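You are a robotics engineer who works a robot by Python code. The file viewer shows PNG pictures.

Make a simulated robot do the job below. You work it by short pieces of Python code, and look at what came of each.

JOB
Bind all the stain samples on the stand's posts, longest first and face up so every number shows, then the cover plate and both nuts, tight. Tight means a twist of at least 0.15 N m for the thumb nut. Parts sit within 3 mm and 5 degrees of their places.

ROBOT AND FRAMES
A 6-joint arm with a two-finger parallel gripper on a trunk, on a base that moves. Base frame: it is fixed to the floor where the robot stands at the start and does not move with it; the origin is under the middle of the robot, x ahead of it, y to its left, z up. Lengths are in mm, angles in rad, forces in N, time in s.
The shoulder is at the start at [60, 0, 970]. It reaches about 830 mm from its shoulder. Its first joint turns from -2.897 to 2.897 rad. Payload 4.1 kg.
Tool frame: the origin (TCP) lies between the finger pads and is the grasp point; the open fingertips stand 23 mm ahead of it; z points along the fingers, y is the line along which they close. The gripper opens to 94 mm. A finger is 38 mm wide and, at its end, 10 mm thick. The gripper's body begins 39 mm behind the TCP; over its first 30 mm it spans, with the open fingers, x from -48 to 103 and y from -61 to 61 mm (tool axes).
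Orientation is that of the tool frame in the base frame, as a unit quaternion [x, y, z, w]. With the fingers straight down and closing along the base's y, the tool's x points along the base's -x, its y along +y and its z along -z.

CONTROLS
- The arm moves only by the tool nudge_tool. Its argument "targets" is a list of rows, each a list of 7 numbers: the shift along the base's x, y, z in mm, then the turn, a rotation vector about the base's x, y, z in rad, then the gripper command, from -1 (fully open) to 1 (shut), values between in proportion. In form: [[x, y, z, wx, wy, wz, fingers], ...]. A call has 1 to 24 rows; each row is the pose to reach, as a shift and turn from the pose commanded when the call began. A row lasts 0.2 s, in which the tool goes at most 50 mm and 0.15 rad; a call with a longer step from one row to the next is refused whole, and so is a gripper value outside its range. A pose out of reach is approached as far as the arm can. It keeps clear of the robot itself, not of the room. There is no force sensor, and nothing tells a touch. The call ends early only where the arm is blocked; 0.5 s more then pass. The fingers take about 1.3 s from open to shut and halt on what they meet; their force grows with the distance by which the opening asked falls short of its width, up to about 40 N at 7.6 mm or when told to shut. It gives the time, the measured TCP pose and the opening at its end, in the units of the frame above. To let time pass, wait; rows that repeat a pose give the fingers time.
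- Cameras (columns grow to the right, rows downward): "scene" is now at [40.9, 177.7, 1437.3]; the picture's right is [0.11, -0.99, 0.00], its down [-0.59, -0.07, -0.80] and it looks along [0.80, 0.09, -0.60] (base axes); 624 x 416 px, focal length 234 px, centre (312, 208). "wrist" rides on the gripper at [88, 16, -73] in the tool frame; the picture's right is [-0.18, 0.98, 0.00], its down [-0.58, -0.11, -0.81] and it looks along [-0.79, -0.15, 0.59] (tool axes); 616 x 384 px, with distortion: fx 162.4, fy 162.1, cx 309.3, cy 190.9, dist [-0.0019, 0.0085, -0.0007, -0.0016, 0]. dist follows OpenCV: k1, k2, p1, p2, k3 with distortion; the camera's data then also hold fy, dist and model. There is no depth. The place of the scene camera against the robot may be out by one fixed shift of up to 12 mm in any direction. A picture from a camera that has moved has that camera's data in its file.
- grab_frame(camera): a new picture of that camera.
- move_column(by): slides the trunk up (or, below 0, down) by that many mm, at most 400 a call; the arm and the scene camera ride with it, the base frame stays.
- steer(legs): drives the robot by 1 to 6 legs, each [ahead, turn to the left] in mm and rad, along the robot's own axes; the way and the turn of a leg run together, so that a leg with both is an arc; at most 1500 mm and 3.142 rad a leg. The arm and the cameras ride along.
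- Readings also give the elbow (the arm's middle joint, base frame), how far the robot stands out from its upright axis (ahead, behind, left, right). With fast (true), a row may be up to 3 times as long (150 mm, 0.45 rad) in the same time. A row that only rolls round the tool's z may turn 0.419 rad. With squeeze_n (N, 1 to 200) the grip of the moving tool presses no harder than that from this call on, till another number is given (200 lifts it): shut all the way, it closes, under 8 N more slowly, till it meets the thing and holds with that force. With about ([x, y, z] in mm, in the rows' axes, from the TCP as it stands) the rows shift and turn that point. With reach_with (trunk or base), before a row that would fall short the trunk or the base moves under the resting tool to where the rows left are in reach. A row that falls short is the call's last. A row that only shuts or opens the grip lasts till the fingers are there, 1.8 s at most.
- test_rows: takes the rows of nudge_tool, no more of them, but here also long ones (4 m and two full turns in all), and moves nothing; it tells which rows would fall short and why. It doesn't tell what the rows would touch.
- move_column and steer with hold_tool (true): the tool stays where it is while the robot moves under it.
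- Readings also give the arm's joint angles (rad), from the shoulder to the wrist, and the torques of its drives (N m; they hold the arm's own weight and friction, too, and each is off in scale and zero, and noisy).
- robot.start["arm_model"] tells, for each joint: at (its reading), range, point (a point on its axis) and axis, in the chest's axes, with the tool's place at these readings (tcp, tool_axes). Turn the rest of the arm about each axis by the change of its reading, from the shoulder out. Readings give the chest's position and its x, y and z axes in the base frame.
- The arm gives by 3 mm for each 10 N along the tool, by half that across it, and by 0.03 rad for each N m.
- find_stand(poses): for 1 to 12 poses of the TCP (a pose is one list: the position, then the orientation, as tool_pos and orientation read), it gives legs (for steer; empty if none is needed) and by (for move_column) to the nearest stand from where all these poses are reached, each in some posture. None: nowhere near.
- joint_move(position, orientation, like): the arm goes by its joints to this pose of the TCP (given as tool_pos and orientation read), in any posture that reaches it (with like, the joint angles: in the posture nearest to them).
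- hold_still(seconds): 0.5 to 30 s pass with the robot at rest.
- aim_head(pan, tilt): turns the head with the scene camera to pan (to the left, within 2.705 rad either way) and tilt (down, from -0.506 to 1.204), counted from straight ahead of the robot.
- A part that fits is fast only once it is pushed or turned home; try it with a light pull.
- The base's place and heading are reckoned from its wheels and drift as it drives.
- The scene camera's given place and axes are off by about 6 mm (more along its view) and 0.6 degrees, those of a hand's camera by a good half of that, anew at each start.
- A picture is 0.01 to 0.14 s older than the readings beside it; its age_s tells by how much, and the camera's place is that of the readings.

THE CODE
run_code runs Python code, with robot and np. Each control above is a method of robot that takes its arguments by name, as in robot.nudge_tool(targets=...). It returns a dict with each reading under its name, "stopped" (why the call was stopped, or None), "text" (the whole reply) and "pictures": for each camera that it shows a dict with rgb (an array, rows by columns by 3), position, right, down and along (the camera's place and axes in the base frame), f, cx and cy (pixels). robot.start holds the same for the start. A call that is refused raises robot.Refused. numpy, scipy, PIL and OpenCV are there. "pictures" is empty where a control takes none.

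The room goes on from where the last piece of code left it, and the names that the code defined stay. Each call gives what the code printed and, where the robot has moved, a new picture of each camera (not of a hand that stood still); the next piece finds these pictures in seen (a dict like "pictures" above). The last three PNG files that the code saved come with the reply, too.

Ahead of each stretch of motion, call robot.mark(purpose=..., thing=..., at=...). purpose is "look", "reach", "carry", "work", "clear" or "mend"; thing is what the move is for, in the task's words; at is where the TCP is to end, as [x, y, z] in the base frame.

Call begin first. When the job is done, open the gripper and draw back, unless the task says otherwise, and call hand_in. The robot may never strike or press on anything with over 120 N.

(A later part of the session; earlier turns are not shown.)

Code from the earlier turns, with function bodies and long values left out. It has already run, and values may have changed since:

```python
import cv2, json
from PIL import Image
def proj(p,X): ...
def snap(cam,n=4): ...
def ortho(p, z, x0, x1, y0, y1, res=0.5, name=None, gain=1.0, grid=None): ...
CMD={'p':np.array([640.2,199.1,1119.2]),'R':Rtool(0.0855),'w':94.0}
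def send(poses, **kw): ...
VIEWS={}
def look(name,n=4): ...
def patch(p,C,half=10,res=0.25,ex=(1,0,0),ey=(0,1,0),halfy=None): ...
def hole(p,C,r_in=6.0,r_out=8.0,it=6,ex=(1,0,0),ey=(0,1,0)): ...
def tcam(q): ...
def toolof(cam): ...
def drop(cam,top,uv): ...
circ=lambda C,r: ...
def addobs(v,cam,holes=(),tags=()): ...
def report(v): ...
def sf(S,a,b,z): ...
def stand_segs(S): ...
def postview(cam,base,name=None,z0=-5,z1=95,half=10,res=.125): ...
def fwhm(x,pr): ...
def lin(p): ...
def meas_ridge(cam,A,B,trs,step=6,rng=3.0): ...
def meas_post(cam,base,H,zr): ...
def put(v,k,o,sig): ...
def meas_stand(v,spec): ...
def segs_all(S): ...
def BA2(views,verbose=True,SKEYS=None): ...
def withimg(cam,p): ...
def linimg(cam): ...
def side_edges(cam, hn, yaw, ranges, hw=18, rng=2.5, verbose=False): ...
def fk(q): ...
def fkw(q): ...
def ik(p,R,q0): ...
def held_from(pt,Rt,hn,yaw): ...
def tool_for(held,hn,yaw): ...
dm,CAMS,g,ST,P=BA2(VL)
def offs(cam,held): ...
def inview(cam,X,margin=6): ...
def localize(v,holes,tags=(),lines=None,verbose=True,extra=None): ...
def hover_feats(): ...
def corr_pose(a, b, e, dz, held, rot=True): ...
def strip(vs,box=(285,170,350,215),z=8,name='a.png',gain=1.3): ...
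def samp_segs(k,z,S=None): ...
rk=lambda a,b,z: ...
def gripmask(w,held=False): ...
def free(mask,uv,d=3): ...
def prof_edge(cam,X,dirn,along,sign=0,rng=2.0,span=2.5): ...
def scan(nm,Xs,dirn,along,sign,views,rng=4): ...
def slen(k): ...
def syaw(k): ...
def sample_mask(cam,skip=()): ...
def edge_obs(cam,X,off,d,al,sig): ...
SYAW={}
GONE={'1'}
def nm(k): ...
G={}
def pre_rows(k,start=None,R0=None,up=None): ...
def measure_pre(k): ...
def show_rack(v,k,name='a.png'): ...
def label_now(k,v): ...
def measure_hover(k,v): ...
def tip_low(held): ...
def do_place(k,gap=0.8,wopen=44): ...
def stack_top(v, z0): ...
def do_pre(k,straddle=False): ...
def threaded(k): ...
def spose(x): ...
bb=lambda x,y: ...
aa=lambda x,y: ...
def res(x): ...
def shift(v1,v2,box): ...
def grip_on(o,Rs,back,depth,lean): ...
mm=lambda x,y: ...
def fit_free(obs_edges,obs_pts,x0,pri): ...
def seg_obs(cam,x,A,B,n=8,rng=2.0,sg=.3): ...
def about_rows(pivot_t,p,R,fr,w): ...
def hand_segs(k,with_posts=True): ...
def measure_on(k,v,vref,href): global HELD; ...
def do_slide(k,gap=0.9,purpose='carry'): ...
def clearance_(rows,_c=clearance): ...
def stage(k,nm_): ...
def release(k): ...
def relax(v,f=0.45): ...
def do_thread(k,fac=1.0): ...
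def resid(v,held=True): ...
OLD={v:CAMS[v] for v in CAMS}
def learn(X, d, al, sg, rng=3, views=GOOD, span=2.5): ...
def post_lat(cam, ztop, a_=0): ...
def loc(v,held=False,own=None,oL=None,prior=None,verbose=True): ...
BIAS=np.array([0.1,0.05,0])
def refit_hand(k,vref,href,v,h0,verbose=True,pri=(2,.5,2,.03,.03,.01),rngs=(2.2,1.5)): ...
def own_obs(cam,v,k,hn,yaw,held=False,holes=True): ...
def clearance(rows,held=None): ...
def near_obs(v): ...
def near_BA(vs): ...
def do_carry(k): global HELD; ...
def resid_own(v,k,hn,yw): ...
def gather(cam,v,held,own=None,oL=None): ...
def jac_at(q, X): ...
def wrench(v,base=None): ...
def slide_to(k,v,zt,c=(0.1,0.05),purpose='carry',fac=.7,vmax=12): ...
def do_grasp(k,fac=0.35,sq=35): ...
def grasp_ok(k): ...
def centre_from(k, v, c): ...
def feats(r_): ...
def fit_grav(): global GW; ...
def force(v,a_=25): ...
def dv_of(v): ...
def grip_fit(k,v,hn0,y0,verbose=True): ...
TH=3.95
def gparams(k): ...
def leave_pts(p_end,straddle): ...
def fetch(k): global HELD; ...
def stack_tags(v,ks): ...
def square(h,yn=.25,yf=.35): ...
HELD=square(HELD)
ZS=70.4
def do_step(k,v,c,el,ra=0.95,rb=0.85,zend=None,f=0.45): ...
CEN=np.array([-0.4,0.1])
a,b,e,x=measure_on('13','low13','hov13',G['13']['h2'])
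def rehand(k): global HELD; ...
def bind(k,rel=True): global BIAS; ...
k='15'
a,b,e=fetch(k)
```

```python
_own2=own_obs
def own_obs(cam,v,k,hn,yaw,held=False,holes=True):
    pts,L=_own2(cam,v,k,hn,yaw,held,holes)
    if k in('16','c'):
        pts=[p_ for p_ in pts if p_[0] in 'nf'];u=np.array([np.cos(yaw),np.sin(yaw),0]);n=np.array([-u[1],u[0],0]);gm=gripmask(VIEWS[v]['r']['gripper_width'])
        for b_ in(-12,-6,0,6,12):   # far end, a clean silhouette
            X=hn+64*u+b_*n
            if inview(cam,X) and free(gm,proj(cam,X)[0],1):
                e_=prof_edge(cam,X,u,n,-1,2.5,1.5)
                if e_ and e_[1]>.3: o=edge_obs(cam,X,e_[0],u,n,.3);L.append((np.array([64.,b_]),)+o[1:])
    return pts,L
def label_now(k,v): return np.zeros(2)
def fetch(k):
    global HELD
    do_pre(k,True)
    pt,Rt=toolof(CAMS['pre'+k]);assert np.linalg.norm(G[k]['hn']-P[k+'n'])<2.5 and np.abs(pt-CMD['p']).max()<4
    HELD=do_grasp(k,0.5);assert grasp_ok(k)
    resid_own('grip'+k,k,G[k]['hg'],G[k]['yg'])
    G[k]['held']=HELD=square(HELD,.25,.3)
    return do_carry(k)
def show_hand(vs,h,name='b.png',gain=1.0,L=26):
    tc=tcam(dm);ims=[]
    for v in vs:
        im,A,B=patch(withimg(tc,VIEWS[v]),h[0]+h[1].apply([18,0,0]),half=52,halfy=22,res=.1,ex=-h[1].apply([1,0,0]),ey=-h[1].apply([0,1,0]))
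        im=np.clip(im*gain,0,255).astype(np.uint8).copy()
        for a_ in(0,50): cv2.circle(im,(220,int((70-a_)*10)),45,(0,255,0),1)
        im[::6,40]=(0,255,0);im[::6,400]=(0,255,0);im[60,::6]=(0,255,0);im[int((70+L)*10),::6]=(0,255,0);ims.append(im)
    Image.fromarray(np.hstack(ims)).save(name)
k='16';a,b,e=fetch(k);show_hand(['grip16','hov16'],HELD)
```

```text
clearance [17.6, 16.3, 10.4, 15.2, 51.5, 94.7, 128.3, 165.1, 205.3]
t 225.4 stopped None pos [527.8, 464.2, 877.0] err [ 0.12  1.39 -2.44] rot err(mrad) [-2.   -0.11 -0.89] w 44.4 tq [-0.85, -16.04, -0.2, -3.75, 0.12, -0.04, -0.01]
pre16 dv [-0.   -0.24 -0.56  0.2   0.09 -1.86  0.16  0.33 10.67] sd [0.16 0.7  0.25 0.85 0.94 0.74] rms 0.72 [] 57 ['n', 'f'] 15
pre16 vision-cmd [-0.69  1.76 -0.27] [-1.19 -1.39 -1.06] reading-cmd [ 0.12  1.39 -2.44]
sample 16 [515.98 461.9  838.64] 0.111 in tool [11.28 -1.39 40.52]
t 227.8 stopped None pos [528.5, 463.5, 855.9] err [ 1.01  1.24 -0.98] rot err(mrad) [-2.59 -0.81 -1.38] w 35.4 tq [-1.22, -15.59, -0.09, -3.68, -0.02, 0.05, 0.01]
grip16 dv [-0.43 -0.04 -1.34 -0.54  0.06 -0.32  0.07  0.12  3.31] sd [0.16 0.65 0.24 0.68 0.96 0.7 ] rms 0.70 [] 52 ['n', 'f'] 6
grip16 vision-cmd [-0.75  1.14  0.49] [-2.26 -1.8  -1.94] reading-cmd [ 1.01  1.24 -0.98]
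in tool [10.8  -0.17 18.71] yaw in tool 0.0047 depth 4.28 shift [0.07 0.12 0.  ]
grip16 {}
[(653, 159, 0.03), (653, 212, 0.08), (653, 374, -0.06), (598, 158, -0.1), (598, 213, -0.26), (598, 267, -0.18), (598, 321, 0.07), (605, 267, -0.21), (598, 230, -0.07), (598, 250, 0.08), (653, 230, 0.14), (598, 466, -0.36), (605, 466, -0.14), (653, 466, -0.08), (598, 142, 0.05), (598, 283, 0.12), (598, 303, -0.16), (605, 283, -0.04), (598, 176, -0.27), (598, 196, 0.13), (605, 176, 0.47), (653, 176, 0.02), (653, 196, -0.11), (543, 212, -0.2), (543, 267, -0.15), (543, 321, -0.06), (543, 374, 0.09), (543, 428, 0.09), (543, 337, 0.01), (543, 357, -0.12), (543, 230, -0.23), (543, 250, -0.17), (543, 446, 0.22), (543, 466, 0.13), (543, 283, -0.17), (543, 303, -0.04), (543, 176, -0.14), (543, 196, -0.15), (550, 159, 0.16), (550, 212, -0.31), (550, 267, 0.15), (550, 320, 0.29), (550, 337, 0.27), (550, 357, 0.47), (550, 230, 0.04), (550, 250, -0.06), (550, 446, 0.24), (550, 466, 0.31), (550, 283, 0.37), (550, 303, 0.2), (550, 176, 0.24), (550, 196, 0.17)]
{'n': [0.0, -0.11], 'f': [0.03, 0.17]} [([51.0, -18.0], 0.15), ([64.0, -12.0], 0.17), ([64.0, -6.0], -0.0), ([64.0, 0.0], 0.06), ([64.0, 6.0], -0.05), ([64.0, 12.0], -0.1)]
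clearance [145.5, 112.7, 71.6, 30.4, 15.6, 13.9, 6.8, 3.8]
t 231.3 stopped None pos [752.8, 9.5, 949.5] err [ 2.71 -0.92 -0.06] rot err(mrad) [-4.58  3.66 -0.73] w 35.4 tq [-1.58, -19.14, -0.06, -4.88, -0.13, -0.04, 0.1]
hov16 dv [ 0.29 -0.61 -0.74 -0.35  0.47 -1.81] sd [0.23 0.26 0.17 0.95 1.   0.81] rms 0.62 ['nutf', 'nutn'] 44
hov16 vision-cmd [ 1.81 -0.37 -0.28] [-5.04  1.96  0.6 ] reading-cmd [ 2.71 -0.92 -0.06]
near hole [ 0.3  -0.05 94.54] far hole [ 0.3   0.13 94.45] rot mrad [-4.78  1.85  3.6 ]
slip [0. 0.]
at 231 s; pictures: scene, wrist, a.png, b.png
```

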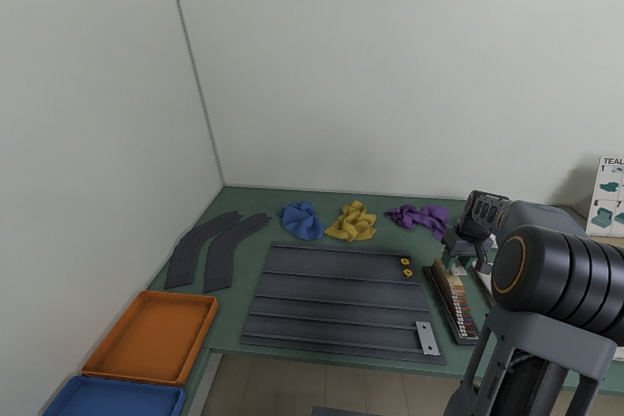

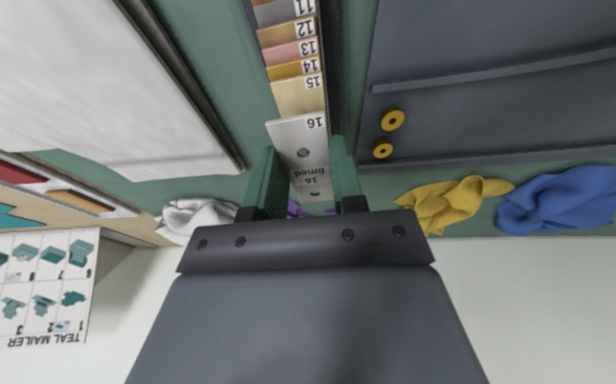

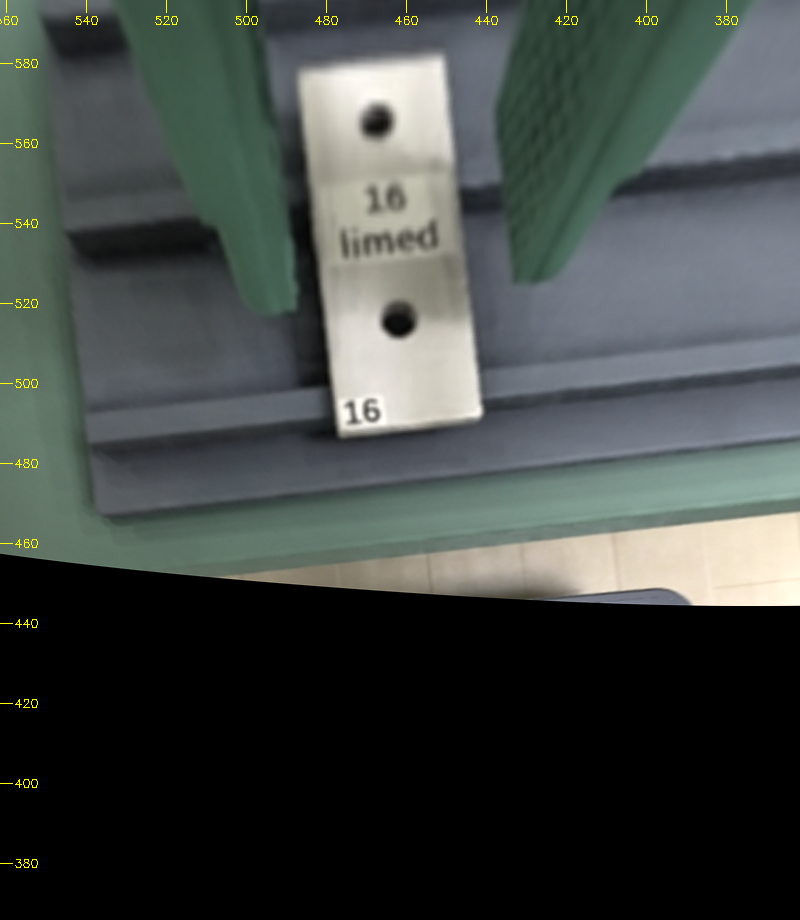

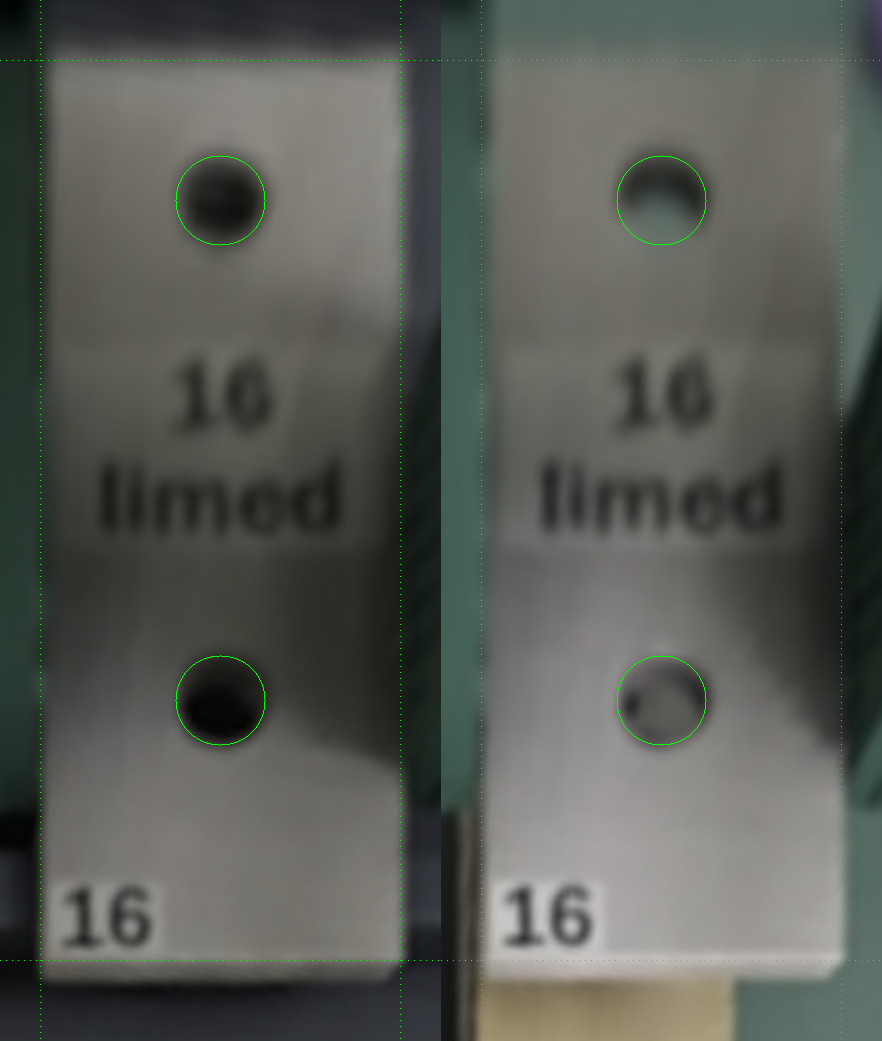

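```python
def stage2(k,nm_):
    v=nm_+k;look(v,4);cam=loc(v,held=True);a,b,e=offs(cam,HELD);G[k]['abe']=(a,b,e);F=force(v);print('load',F);return a,b,e,F
def thread2(k,zstop=72.3):
    global BIAS
    BIAS=np.r_[CEN,0];a,b,e=G[k]['abe'];rx=relax('hov'+k);a=a-rx;b=b-rx;z=(a[2]+b[2])/2;p,R=corr_pose(a-BIAS,b-BIAS,e,0,HELD,rot=[0,0,.6])
    send([(p+[0,0,zz-z],R,0) for zz in(min(z-.6,92.8),89.5,84.5,78.5,zstop+2,zstop)])
    return stage2(k,'thr')
CEN=np.array([-0.4,0.2]);HELD=G['16']['held']=square(HELD,.1,.15);G['16']['abe']=offs(CAMS['hov16'],HELD)
a,b,e,F=thread2('16');assert F[2]<3.5 and a[2]<74.5
c,el=centre_from('16','thr16',CEN);zt=TH*15-.2+tip_low(HELD)+.8;print(zt)
do_step('16','thr16',c,el,zend=ZS-3.8);a,b,e,F=stage2('16','stp');show_hand(['hov16','thr16','stp16'],HELD);assert F[2]<3.5 and a[2]<ZS-1.3
```

```text
near hole [ 0.3  -0.2  94.54] far hole [ 0.3  -0.02 94.45] rot mrad [-4.78  1.85  3.6 ]
t 232.8 stopped None pos [750.8, 10.7, 926.5] err [ 1.09  0.   -0.83] rot err(mrad) [ 3.76  0.4  -2.54] w 35.4 tq [-1.37, -18.62, -0.01, -4.72, 0.16, 0.1, -0.03]
thr16 dv [ 0.28 -0.84 -0.08 -0.76  0.48 -0.96] sd [0.21 0.27 0.16 1.05 0.96 0.81] rms 0.54 ['nutf', 'nutn'] 42
thr16 vision-cmd [ 1.4  -0.09 -0.44] [ 1.02  0.39 -2.3 ] reading-cmd [ 1.09  0.   -0.83]
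near hole [-0.34  0.64 72.12] far hole [-0.34  0.57 72.16] rot mrad [ 0.89 -0.78 -1.46]
load [ 0.1 -0.9 -0.4]
load [ 0.1 -0.9 -0.4]
64.17431295357207
t 235.0 stopped None pos [750.1, 9.9, 920.8] err [ 0.2  -0.57 -0.88] rot err(mrad) [ 3.76  0.4  -2.54] w 35.4 tq [-0.9, -18.92, -0.24, -4.36, -0.11, -0.05, 0.04]
stp16 dv [ 1.48  0.73  0.11 -0.1   0.43 -0.82] sd [0.2  0.23 0.15 0.87 0.95 0.77] rms 0.52 ['nutf', 'nutn'] 42
stp16 vision-cmd [ 0.91 -0.11 -0.5 ] [ 0.09  0.29 -1.77] reading-cmd [ 0.2  -0.57 -0.88]
near hole [-0.67  0.43 66.41] far hole [-0.67  0.38 66.45] rot mrad [-0.04 -0.72 -0.93]
load [0.1 0.7 0.5]
at 235 s; pictures: scene, wrist, b.png
```

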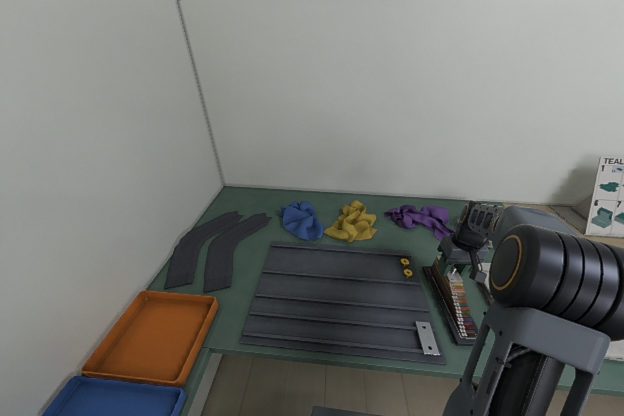

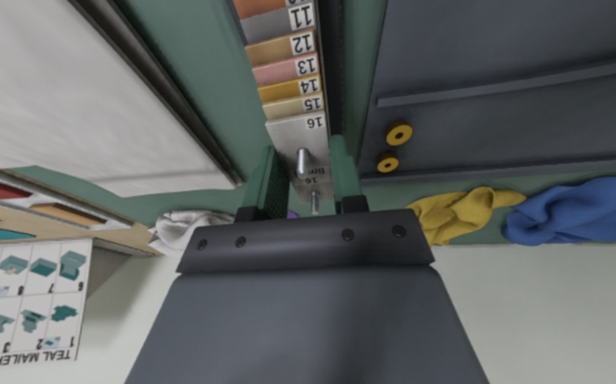

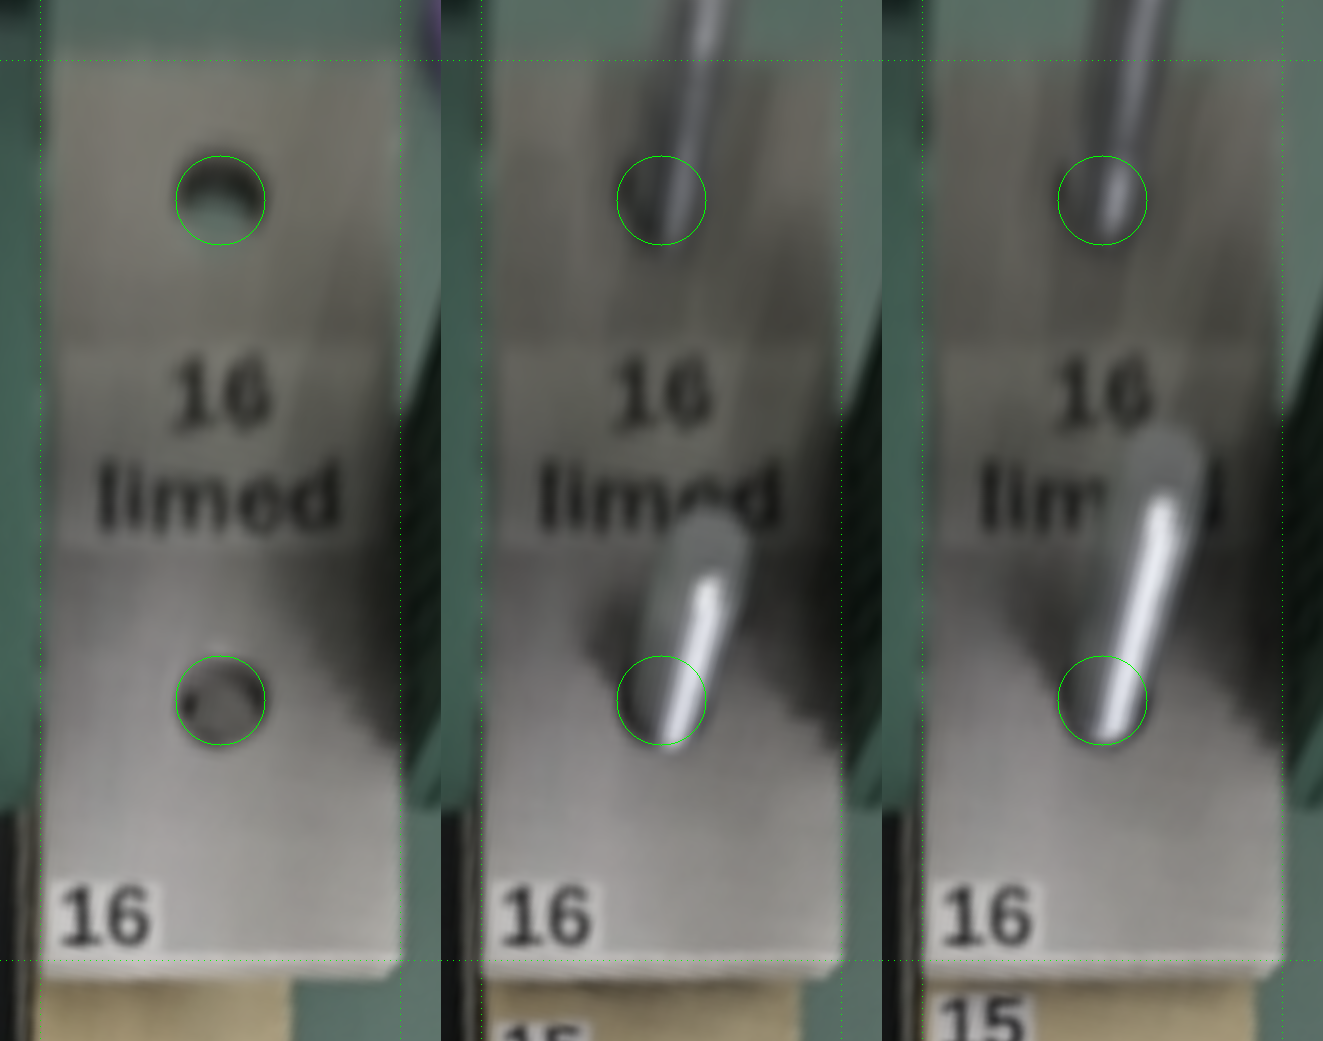

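```python
import inspect
print(G['16']['abe'],zt,CEN)
slide_to('16','stp16',zt,c=CEN)
release('16')
```

```text
(array([-0.67,  0.43, 66.41]), array([-0.67,  0.38, 66.45]), array([-0., -0., -0.])) 64.17431295357207 [-0.4  0.2]
t 235.5 stopped None pos [752.4, 9.4, 918.0] err [ 2.3  -1.04 -1.42] rot err(mrad) [ 3.76  0.4  -2.54] w 35.4 tq [-1.33, -19.47, -0.03, -4.69, -0.02, -0.03, 0.05]
t 236.2 stopped None pos [752.3, 9.4, 917.9] err [ 2.2  -1.04 -1.52] rot err(mrad) [ 3.76  0.4  -2.54] w 44.3 tq [-0.85, -19.44, -0.19, -4.42, -0.01, 0.02, 0.01]
stack top [64.65 61.8 ] expected 64
at 236 s; pictures: scene, wrist
```

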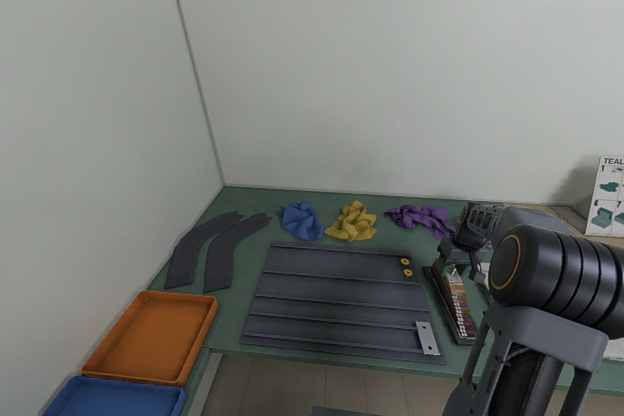

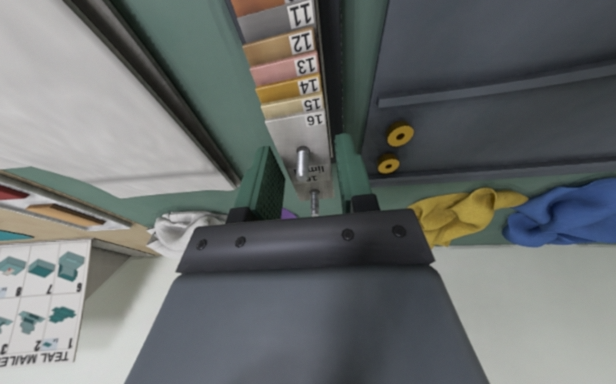

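```python
print(list(VIEWS.keys())); print(list(CAMS.keys())); print(OLD.keys()); print(GONE)
sc=snap('scene',6)
Image.fromarray(sc['rgb'][230:380,380:520]).resize((980,1050),Image.BICUBIC).save('a.png')
Image.fromarray(VIEWS['rel16']['rgb'][60:240,230:420]).resize((190*6,180*6),Image.BICUBIC).save('b.png')
```

```text
['W1', 'W2', 'S1', 'W3', 'W4', 'W5', 'W6', 'W7', 'W8', 'W9', 'W10', 'W11', 'W12', 'pre2', 'grip2', 'hov2', 'thr2', 'rel2', 'pre3', 'grip3', 'hov3', 'thr3', 'rel3', 'S3', 'm3a', 'm3b', 'm3c', 'm3d', 'm3e', 'm3f', 'rel3b', 'pre4', 'grip4', 'hov4', 'thr4', 'stp4', 'low4', 'rel4', 'pre5', 'grip5', 'hov5', 'thr5', 'stp5', 'low5', 'rel5', 'pre6', 'grip6', 'hov6', 'thr6', 'stp6', 'low6', 'rel6', 'pre7', 'grip7', 'hov7', 'thr7', 'stp7', 'low7', 'rel7', 'pre8', 'grip8', 'hov8', 'thr8', 'stp8', 'low8', 'rel8', 'pre9', 'grip9', 'hov9', 'thr9', 'stp9', 'low9', 'rel9', 'pre10', 'grip10', 'hov10', 'thr10', 'stp10', 'm10a', 'm10b', 'm10c', 'low10', 'rel10', 'pre11', 'grip11', 'hov11', 'thr11', 'stp11', 'low11', 'rel11', 'pre12', 'grip12', 'hov12', 'thr12', 'stp12', 'low12', 'rel12', 'pre13', 'grip13', 'hov13', 'thr13', 'stp13', 'm13a', 'm13b', 'low13', 'rel13', 'pre14', 'grip14', 'hov14', 'thr14', 'stp14', 'low14', 'rel14', 'pre15', 'grip15', 'hov15', 'thr15', 'stp15', 'low15', 'rel15', 'pre16', 'grip16', 'hov16', 'thr16', 'stp16', 'rel16']
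['W1', 'W2', 'W3', 'W4', 'W6', 'W7', 'S1', 'W8', 'W9', 'W10', 'W11', 'W12', 'W5', 'pre2', 'grip2', 'hov2', 'thr2', 'rel2', 'pre3', 'grip3', 'hov3', 'thr3', 'rel3', 'm3a', 'm3b', 'm3c', 'm3d', 'm3e', 'm3f', 'rel3b', 'pre4', 'grip4', 'hov4', 'thr4', 'stp4', 'low4', 'rel4', 'pre5', 'grip5', 'hov5', 'thr5', 'stp5', 'low5', 'rel5', 'pre6', 'grip6', 'hov6', 'thr6', 'stp6', 'low6', 'rel6', 'pre7', 'grip7', 'hov7', 'thr7', 'stp7', 'low7', 'rel7', 'pre8', 'grip8', 'hov8', 'thr8', 'stp8', 'low8', 'rel8', 'pre9', 'grip9', 'hov9', 'thr9', 'stp9', 'low9', 'rel9', 'pre10', 'grip10', 'hov10', 'thr10', 'stp10', 'm10a', 'm10b', 'm10c', 'low10', 'rel10', 'pre11', 'grip11', 'hov11', 'thr11', 'stp11', 'low11', 'rel11', 'pre12', 'grip12', 'hov12', 'thr12', 'stp12', 'low12', 'rel12', 'pre13', 'grip13', 'hov13', 'thr13', 'stp13', 'm13a', 'm13b', 'low13', 'rel13', 'pre14', 'grip14', 'hov14', 'thr14', 'stp14', 'low14', 'rel14', 'pre15', 'grip15', 'hov15', 'thr15', 'stp15', 'low15', 'rel15', 'pre16', 'grip16', 'hov16', 'thr16', 'stp16', 'rel16']
dict_keys(['W1', 'W2', 'W3', 'W4', 'W6', 'W7', 'S1', 'W8', 'W9', 'W10', 'W11', 'W12', 'W5', 'pre2', 'grip2', 'hov2', 'thr2', 'rel2', 'pre3', 'grip3', 'hov3', 'thr3', 'rel3', 'm3a', 'm3b', 'm3c', 'm3d', 'm3e', 'm3f', 'rel3b', 'pre4', 'grip4', 'hov4', 'thr4', 'stp4', 'low4', 'rel4', 'pre5', 'grip5', 'hov5', 'thr5', 'stp5', 'low5', 'rel5'])
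{'8', '3', '2', '14', '10', '5', '9', '4', '12', '1', '7', '15', '11', '16', '13', '6'}
at 236 s; pictures: a.png, b.png
```

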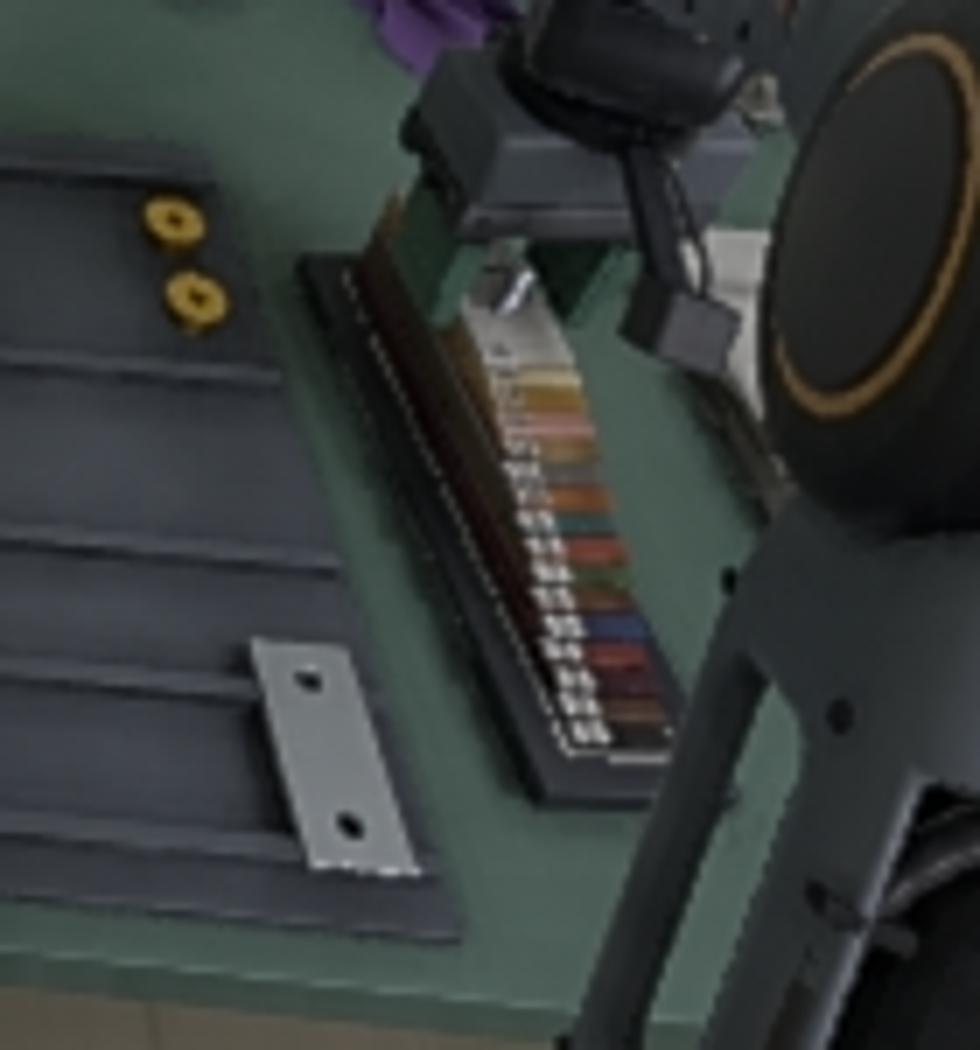

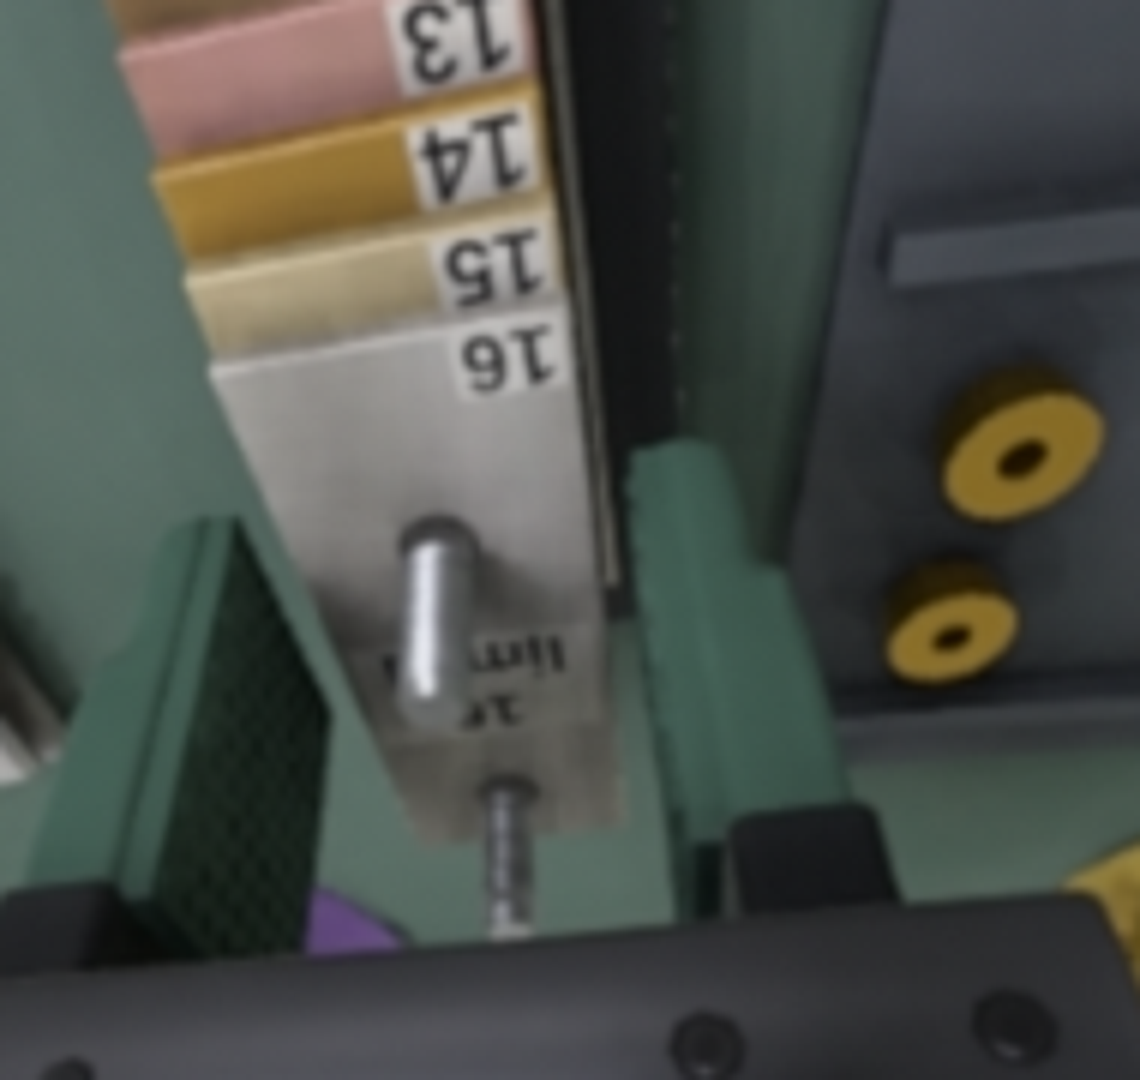

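```python
S=withimg(OLD['S1'],sc)
print('scene cam pos now',sc['position'],'then',VIEWS['S1']['position'])
for k in ['cn','cf','nutn','nutf']:
    print(k,P[k],proj(S,P[k]),hole(S,P[k]))
ortho(S,g[0],500,860,20,200,0.4,'a.png',1.5,20)
for v,c in CAMS.items():
    if all(inview(c,P[k]) for k in('cn','cf')): print(v,np.round(c['position']-P['cn']),end='; ')
```

```text
scene cam pos now [ 258.6  313.1 1437.3] then [ 258.7  313.1 1437.3]
cn [549.03  84.43 838.64] [[429.55 347.48]] (array([548.9 ,  84.39, 838.64]), array([429.58, 347.54]), np.float32(7.360732))
cf [598.73  89.95 838.64] [[423.51 326.76]] (array([598.5 ,  89.56, 838.64]), array([423.69, 326.88]), np.float32(7.1105))
nutn [770.59 109.28 839.62] [[407.63 272.05]] (array([770.46, 108.91, 839.62]), array([407.76, 272.1 ]), np.float32(7.721911))
nutf [815.45 114.25 839.62] [[404.42 261.  ]] (array([815.62, 113.98, 839.62]), array([404.49, 260.97]), np.float32(7.6253433))
S1 [-303.  238.  605.]; pre10 [-102.  226.  100.]; grip10 [-102.  225.   78.]; pre12 [-80. 119. 110.]; grip12 [-78. 119.  86.]; pre13 [-79. 118. 109.]; grip13 [-81. 119.  87.]; pre14 [-97. 280. 112.]; pre15 [-87. 172. 109.]; grip15 [-84. 174.  89.];
at 236 s; pictures: a.png
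```

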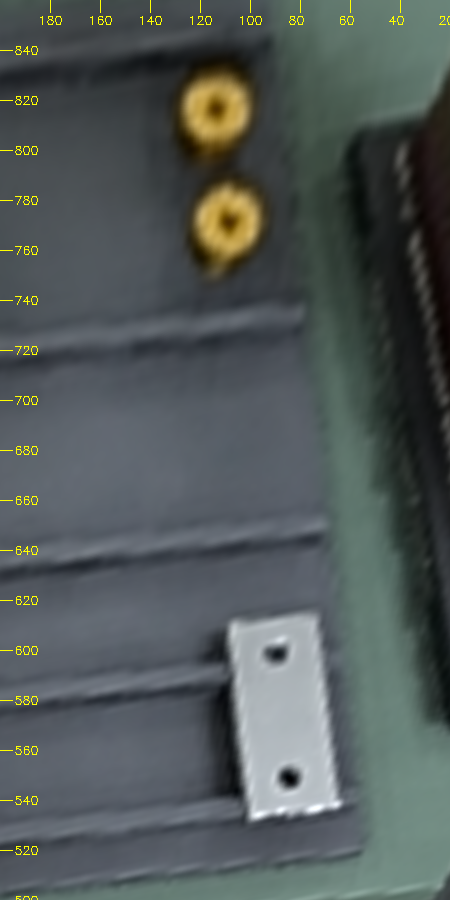

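```python
vs=['pre12','grip12','pre13','grip13','pre15','grip15']
u=np.array([np.cos(.111),np.sin(.111),0]);n=np.array([-u[1],u[0],0])
ims=[]
for v in vs:
    im,A,B=patch(CAMS[v],P['cn']+25*u,half=50,halfy=30,res=.125,ex=-u,ey=-n)
    im=np.clip(im*1.3,0,255).astype(np.uint8).copy()
    for a_ in(0,50): cv2.circle(im,(240,int((75-a_)*8)),36,(0,255,0),1)
    im[::6,240-144]=(0,255,0);im[::6,240+144]=(0,255,0);im[88,::6]=(0,255,0);im[89*8,::6]=(0,255,0)
    ims.append(im)
Image.fromarray(np.vstack([np.hstack(ims[0::2]),np.hstack(ims[1::2])])).save('a.png')
for v in vs:
    c=CAMS[v];out=[]
    for b_,sg in((18,-1),(-18,1)):
        es=[prof_edge(c,P['cn']+a_*u+b_*n,n,u,sg,5,2.5) for a_ in(-5,10,25,40,55)]
        out.append([round(e[0],2) if e else None for e in es])
    print(v,out)
es=[[round(prof_edge(S,P['cn']+a_*u+b_*n,n,u,sg,5,2.5)[0],2) for a_ in(-5,10,25,40,55)] for b_,sg in((18,-1),(-18,1))];print('S',es)
```

```text
pre12 [[np.float64(-0.14), np.float64(-0.3), np.float64(-0.32), np.float64(-0.55), np.float64(-0.5)], [np.float64(0.19), np.float64(0.07), np.float64(0.08), np.float64(0.04), np.float64(-0.05)]]
grip12 [[np.float64(-0.02), np.float64(-0.19), np.float64(-0.17), np.float64(-0.24), np.float64(-0.54)], [np.float64(0.25), np.float64(0.16), np.float64(0.02), np.float64(-0.02), np.float64(-0.26)]]
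pre13 [[np.float64(-0.09), np.float64(-0.17), np.float64(-0.24), np.float64(-0.3), np.float64(-0.35)], [np.float64(0.05), np.float64(-0.05), np.float64(-0.08), np.float64(-0.1), np.float64(-0.34)]]
grip13 [[np.float64(-0.14), np.float64(-0.2), np.float64(-0.21), np.float64(-0.37), np.float64(-0.46)], [np.float64(0.04), np.float64(-0.15), np.float64(-0.24), np.float64(-0.32), np.float64(-0.65)]]
pre15 [[np.float64(-0.26), np.float64(-0.41), np.float64(-0.51), np.float64(-0.64), np.float64(-0.87)], [np.float64(-0.06), np.float64(-0.3), np.float64(-0.54), np.float64(-0.59), np.float64(-0.71)]]
grip15 [[np.float64(-0.38), np.float64(-0.39), np.float64(-0.45), np.float64(-0.46), np.float64(-0.38)], [np.float64(-0.4), np.float64(-0.7), np.float64(-0.5), np.float64(-0.73), np.float64(-0.57)]]
S [[np.float64(-0.3), np.float64(-0.16), np.float64(-0.37), np.float64(-0.34), np.float64(-0.34)], [np.float64(-0.06), np.float64(-0.0), np.float64(0.07), np.float64(-0.11), np.float64(-0.11)]]
at 236 s; pictures: a.png
```

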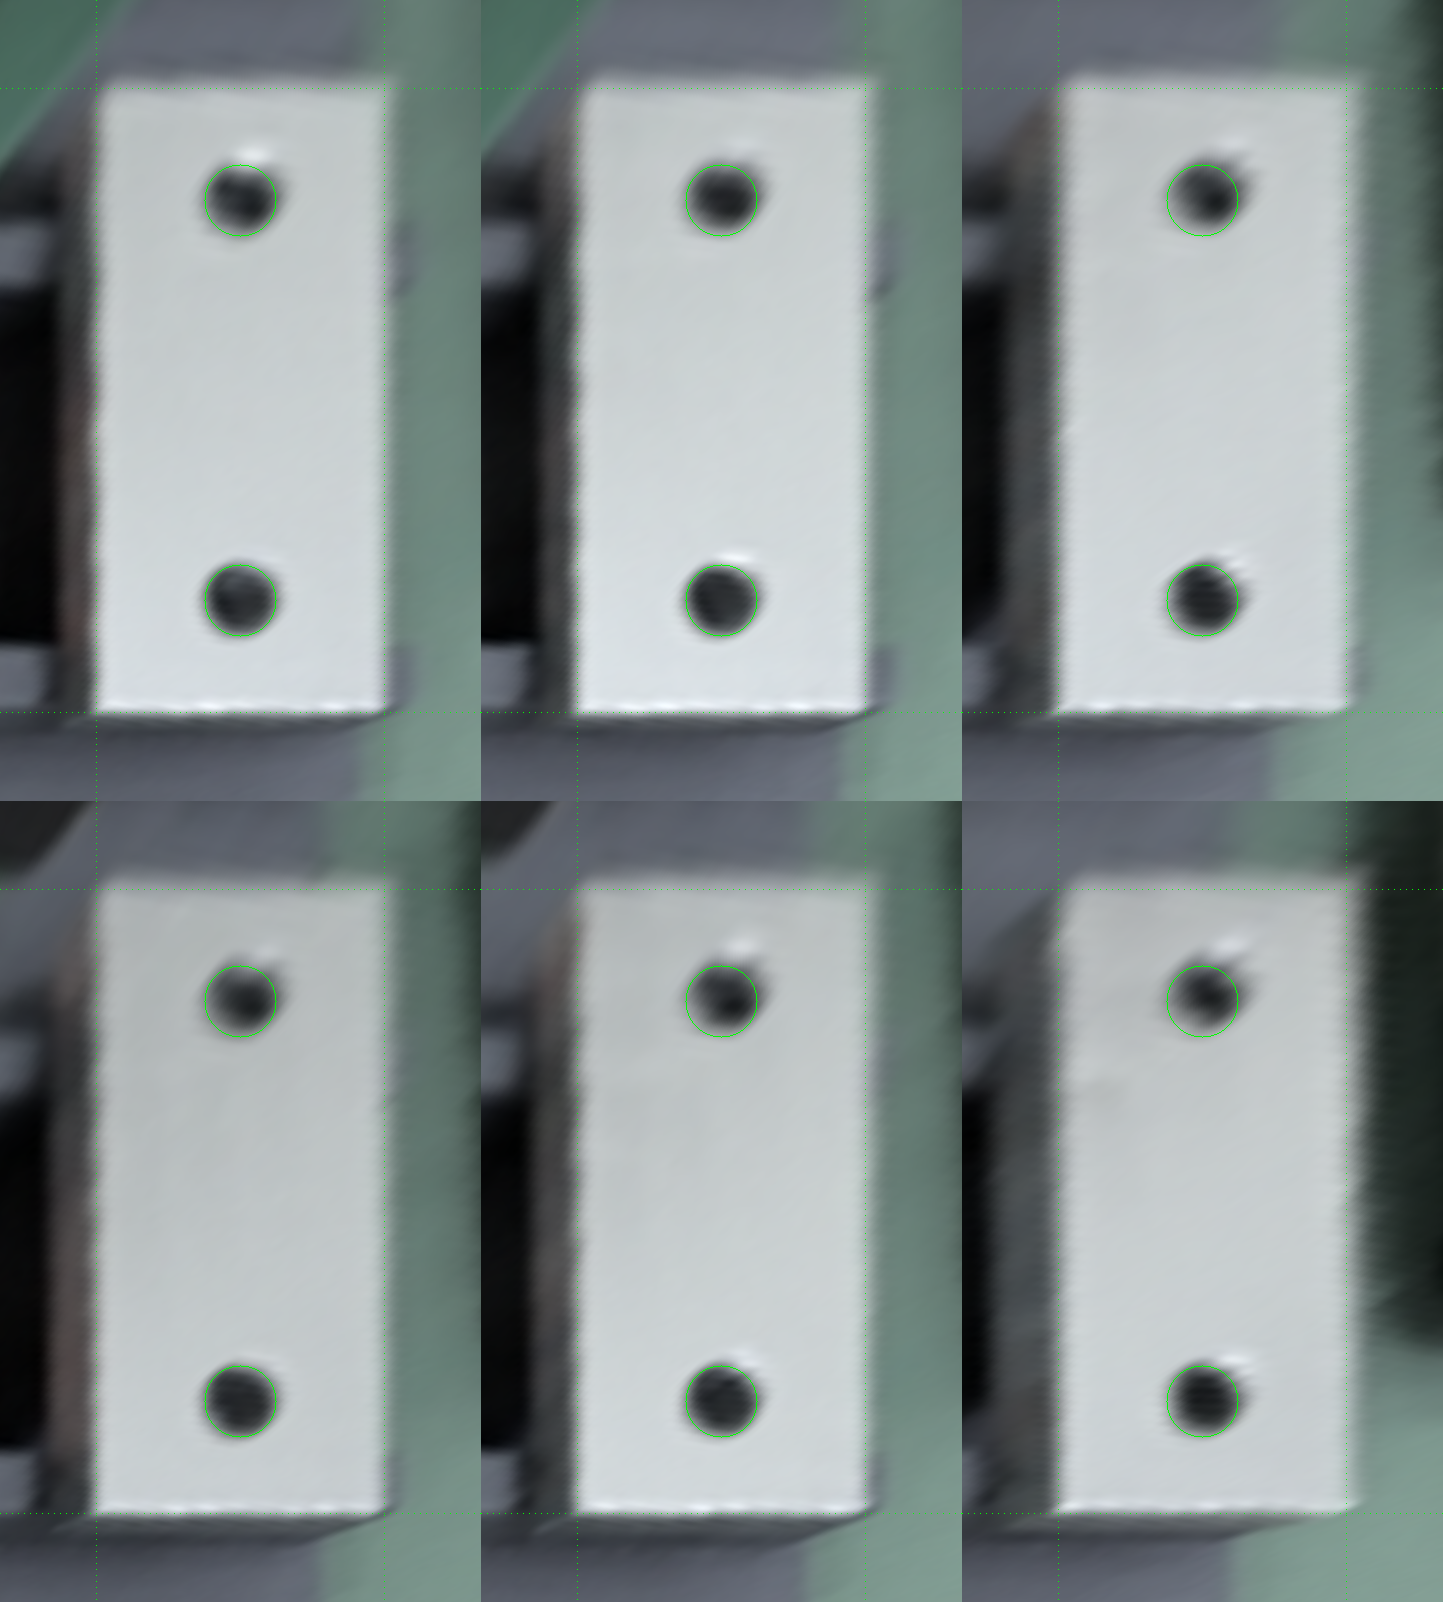

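```python
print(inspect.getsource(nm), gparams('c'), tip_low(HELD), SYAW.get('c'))
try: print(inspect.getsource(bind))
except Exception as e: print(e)
P['cn']=P['cn']+np.array([0.02,-0.1,0]);
do_pre('c',True)
```

```text
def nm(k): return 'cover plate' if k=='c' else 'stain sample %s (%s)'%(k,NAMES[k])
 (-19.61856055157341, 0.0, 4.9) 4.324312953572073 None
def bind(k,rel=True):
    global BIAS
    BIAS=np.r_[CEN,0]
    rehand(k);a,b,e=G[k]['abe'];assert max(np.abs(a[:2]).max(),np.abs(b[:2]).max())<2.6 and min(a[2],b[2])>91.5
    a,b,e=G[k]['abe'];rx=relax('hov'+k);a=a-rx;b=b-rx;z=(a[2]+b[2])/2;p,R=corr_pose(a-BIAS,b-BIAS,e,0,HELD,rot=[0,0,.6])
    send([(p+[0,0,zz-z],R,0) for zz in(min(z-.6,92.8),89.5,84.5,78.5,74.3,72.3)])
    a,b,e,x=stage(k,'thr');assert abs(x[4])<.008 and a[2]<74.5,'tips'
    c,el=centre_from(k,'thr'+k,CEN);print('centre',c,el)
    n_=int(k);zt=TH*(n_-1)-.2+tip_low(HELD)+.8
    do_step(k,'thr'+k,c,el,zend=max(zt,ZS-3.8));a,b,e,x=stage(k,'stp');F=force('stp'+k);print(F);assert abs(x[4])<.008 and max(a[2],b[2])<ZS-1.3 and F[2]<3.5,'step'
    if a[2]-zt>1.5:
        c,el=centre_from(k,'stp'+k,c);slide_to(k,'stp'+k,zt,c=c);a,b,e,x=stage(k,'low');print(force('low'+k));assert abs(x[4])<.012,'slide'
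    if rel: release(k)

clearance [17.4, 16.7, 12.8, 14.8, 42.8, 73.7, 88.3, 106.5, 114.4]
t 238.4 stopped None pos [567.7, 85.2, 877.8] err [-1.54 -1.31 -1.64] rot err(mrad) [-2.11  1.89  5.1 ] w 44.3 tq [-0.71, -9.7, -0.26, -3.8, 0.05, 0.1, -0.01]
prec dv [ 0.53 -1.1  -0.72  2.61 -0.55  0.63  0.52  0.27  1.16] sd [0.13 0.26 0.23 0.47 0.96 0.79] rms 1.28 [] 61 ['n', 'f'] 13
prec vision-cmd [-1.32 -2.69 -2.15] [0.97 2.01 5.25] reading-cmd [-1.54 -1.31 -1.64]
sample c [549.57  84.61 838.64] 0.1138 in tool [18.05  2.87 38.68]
at 238 s; pictures: scene, wrist, a.png
```

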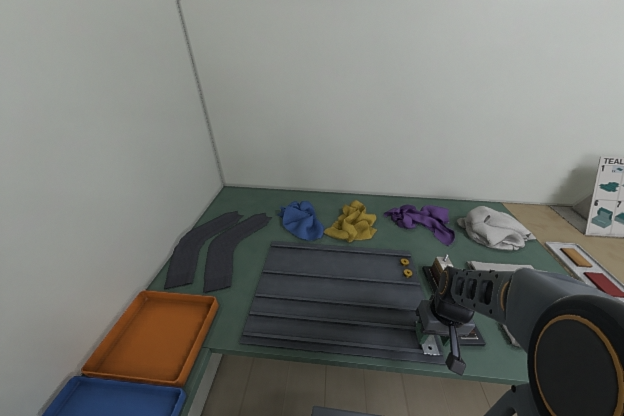

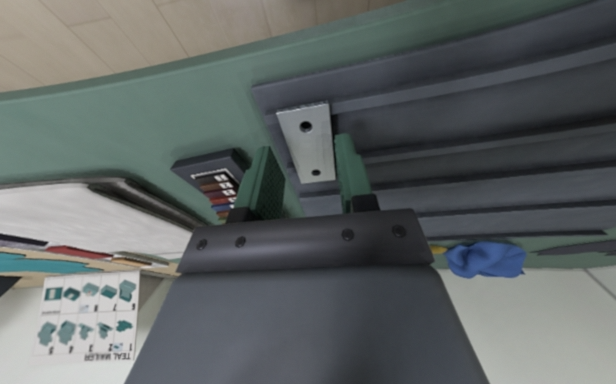

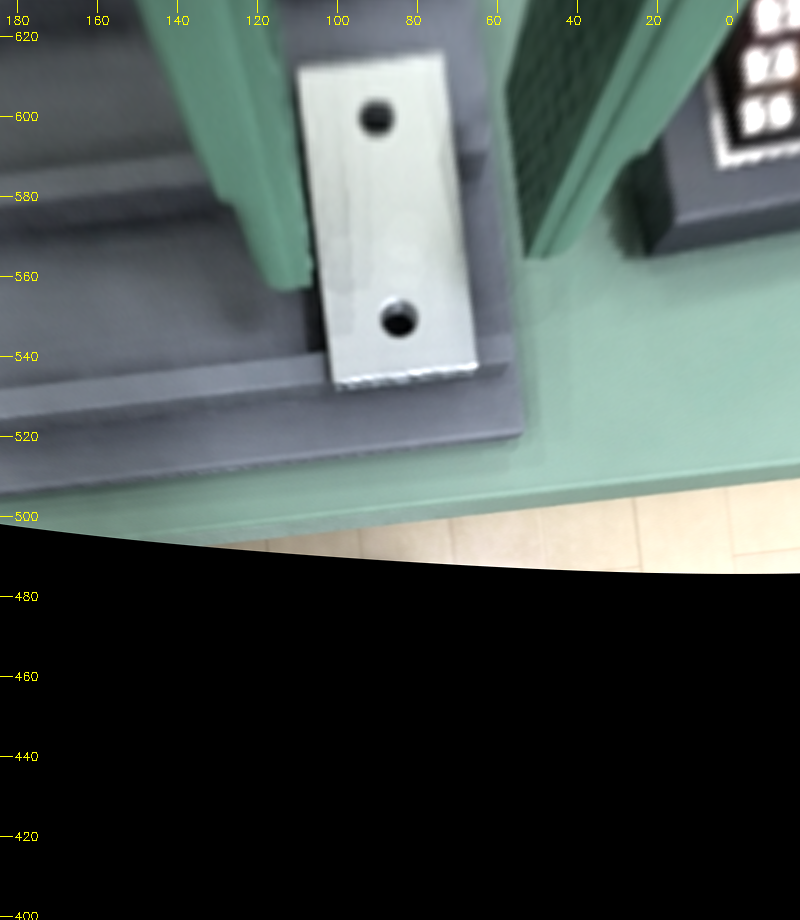

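```python
for k in map(str,range(8,17)):
    e1=toolof(CAMS['pre'+k])[0]-VIEWS['pre'+k]['cmd'];e2=toolof(CAMS['grip'+k])[0]-VIEWS['grip'+k]['cmd']
    print(k,np.round(VIEWS['pre'+k]['cmd']),e1,e2,round(tip_low(G[k]['held']),2),G[k]['held'][0])
```

```text
8 [735. 323. 879.] [-0.89  0.23 -1.99] [-0.39  0.43 -1.17] 7.18 [-45.63   0.26  24.04]
9 [531. 409. 879.] [-1.11 -3.46 -2.01] [-0.93 -1.1  -1.69] 7.47 [-44.96   0.08  23.85]
10 [543. 301. 879.] [-0.25  1.11 -0.12] [ 0.22  0.24 -0.12] 7.05 [-36.52   0.24  23.1 ]
11 [519. 516. 879.] [ 0.13 -2.57 -1.27] [-1.66 -0.78 -0.44] 6.76 [-30.66   0.12  22.46]
12 [558. 194. 879.] [-0.51  0.16 -1.52] [ 1.24 -0.22 -2.74] 8.13 [-19.02   0.29  15.05]
13 [557. 195. 878.] [ 1.52 -1.02  0.17] [ 0.45 -0.77 -1.19] 6.37 [-18.86   0.11  16.82]
14 [540. 355. 879.] [-0.14  0.4   0.75] [-0.89 -0.41 -1.07] 6.52 [-5.26  0.22 16.57]
15 [551. 248. 879.] [-1.16 -0.77 -1.5 ] [ 0.74  0.52 -1.05] 5.38 [ 4.76 -0.13 17.67]
16 [528. 463. 879.] [-0.69  1.76 -0.27] [-0.75  1.14  0.49] 4.32 [10.8   0.1  18.71]
at 238 s; pictures: none, as the robot has not moved
```

```python
_gp=gparams
def gparams(k):
    b,p_,d=_gp(k);return (b,p_,4.5) if k=='c' else (b,p_,d)
k='c'
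HELD=do_grasp(k,0.5);print('tip_low',tip_low(HELD))
resid_own('grip'+k,k,G[k]['hg'],G[k]['yg'])
show_hand(['gripc'],HELD,L=14)
```

```text
t 240.6 stopped None pos [570.5, 85.8, 857.9] err [ 0.78 -2.38 -0.32] rot err(mrad) [-1.63  2.89  4.89] w 35.0 tq [-0.89, -9.69, -0.42, -3.34, 0.0, 0.0, 0.04]
gripc dv [ 0.76 -0.09 -0.   -0.47  0.4   0.27  0.39 -0.58  7.7 ] sd [0.13 0.27 0.21 0.37 0.91 0.81] rms 1.53 [] 53 ['n', 'f'] 6
gripc vision-cmd [ 1.22 -1.44 -0.2 ] [0.17 3.06 3.89] reading-cmd [ 0.78 -2.38 -0.32]
in tool [21.1  -0.29 19.42] yaw in tool 0.0064 depth 3.62 shift [ 0.39 -0.58  0.  ]
tip_low 3.6632686171565694
gripc {}
[(654, 4, 0.39), (654, 13, 0.41), (654, 24, 0.11), (654, 105, 0.2), (653, 159, 0.13), (653, 212, -0.04), (653, 267, 0.08), (738, 212, -0.16), (598, 104, 0.19), (598, 158, 0.04), (598, 213, -0.05), (606, 104, -0.04), (606, 158, -0.02), (605, 212, -0.37), (738, 176, -0.16), (738, 196, -0.27), (738, 230, -0.0), (653, 230, 0.09), (653, 250, 0.06), (598, 122, 0.04), (598, 142, 0.11), (606, 122, -0.01), (606, 142, -0.13), (653, 122, 0.13), (653, 142, 0.32), (598, 88, -0.06), (606, 88, -0.14), (654, 88, -0.1), (598, 176, 0.08), (598, 196, 0.08), (605, 176, -0.19), (605, 196, -0.23), (653, 176, 0.0), (653, 196, 0.36), (675, -9, 0.08), (658, -4, 0.0), (655, -196, -0.04), (670, -196, 0.05), (685, -196, -0.02), (543, 50, -0.03), (543, 104, -0.0), (543, 158, -0.28), (543, 122, -0.15), (543, 142, -0.22), (543, 68, -0.11), (543, 88, 0.06), (550, 51, -0.06), (550, 105, -0.11), (550, 159, -0.05), (550, 122, -0.1), (550, 142, -0.11), (550, 68, -0.13), (550, 88, -0.13)]
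{'n': [0.05, 1.25], 'f': [-0.06, -0.17]} [([54.0, -18.0], -0.09), ([64.0, -12.0], -0.22), ([64.0, -6.0], -0.28), ([64.0, 0.0], -0.15), ([64.0, 6.0], -0.23), ([64.0, 12.0], -0.21)]
at 241 s; pictures: scene, wrist, b.png
```

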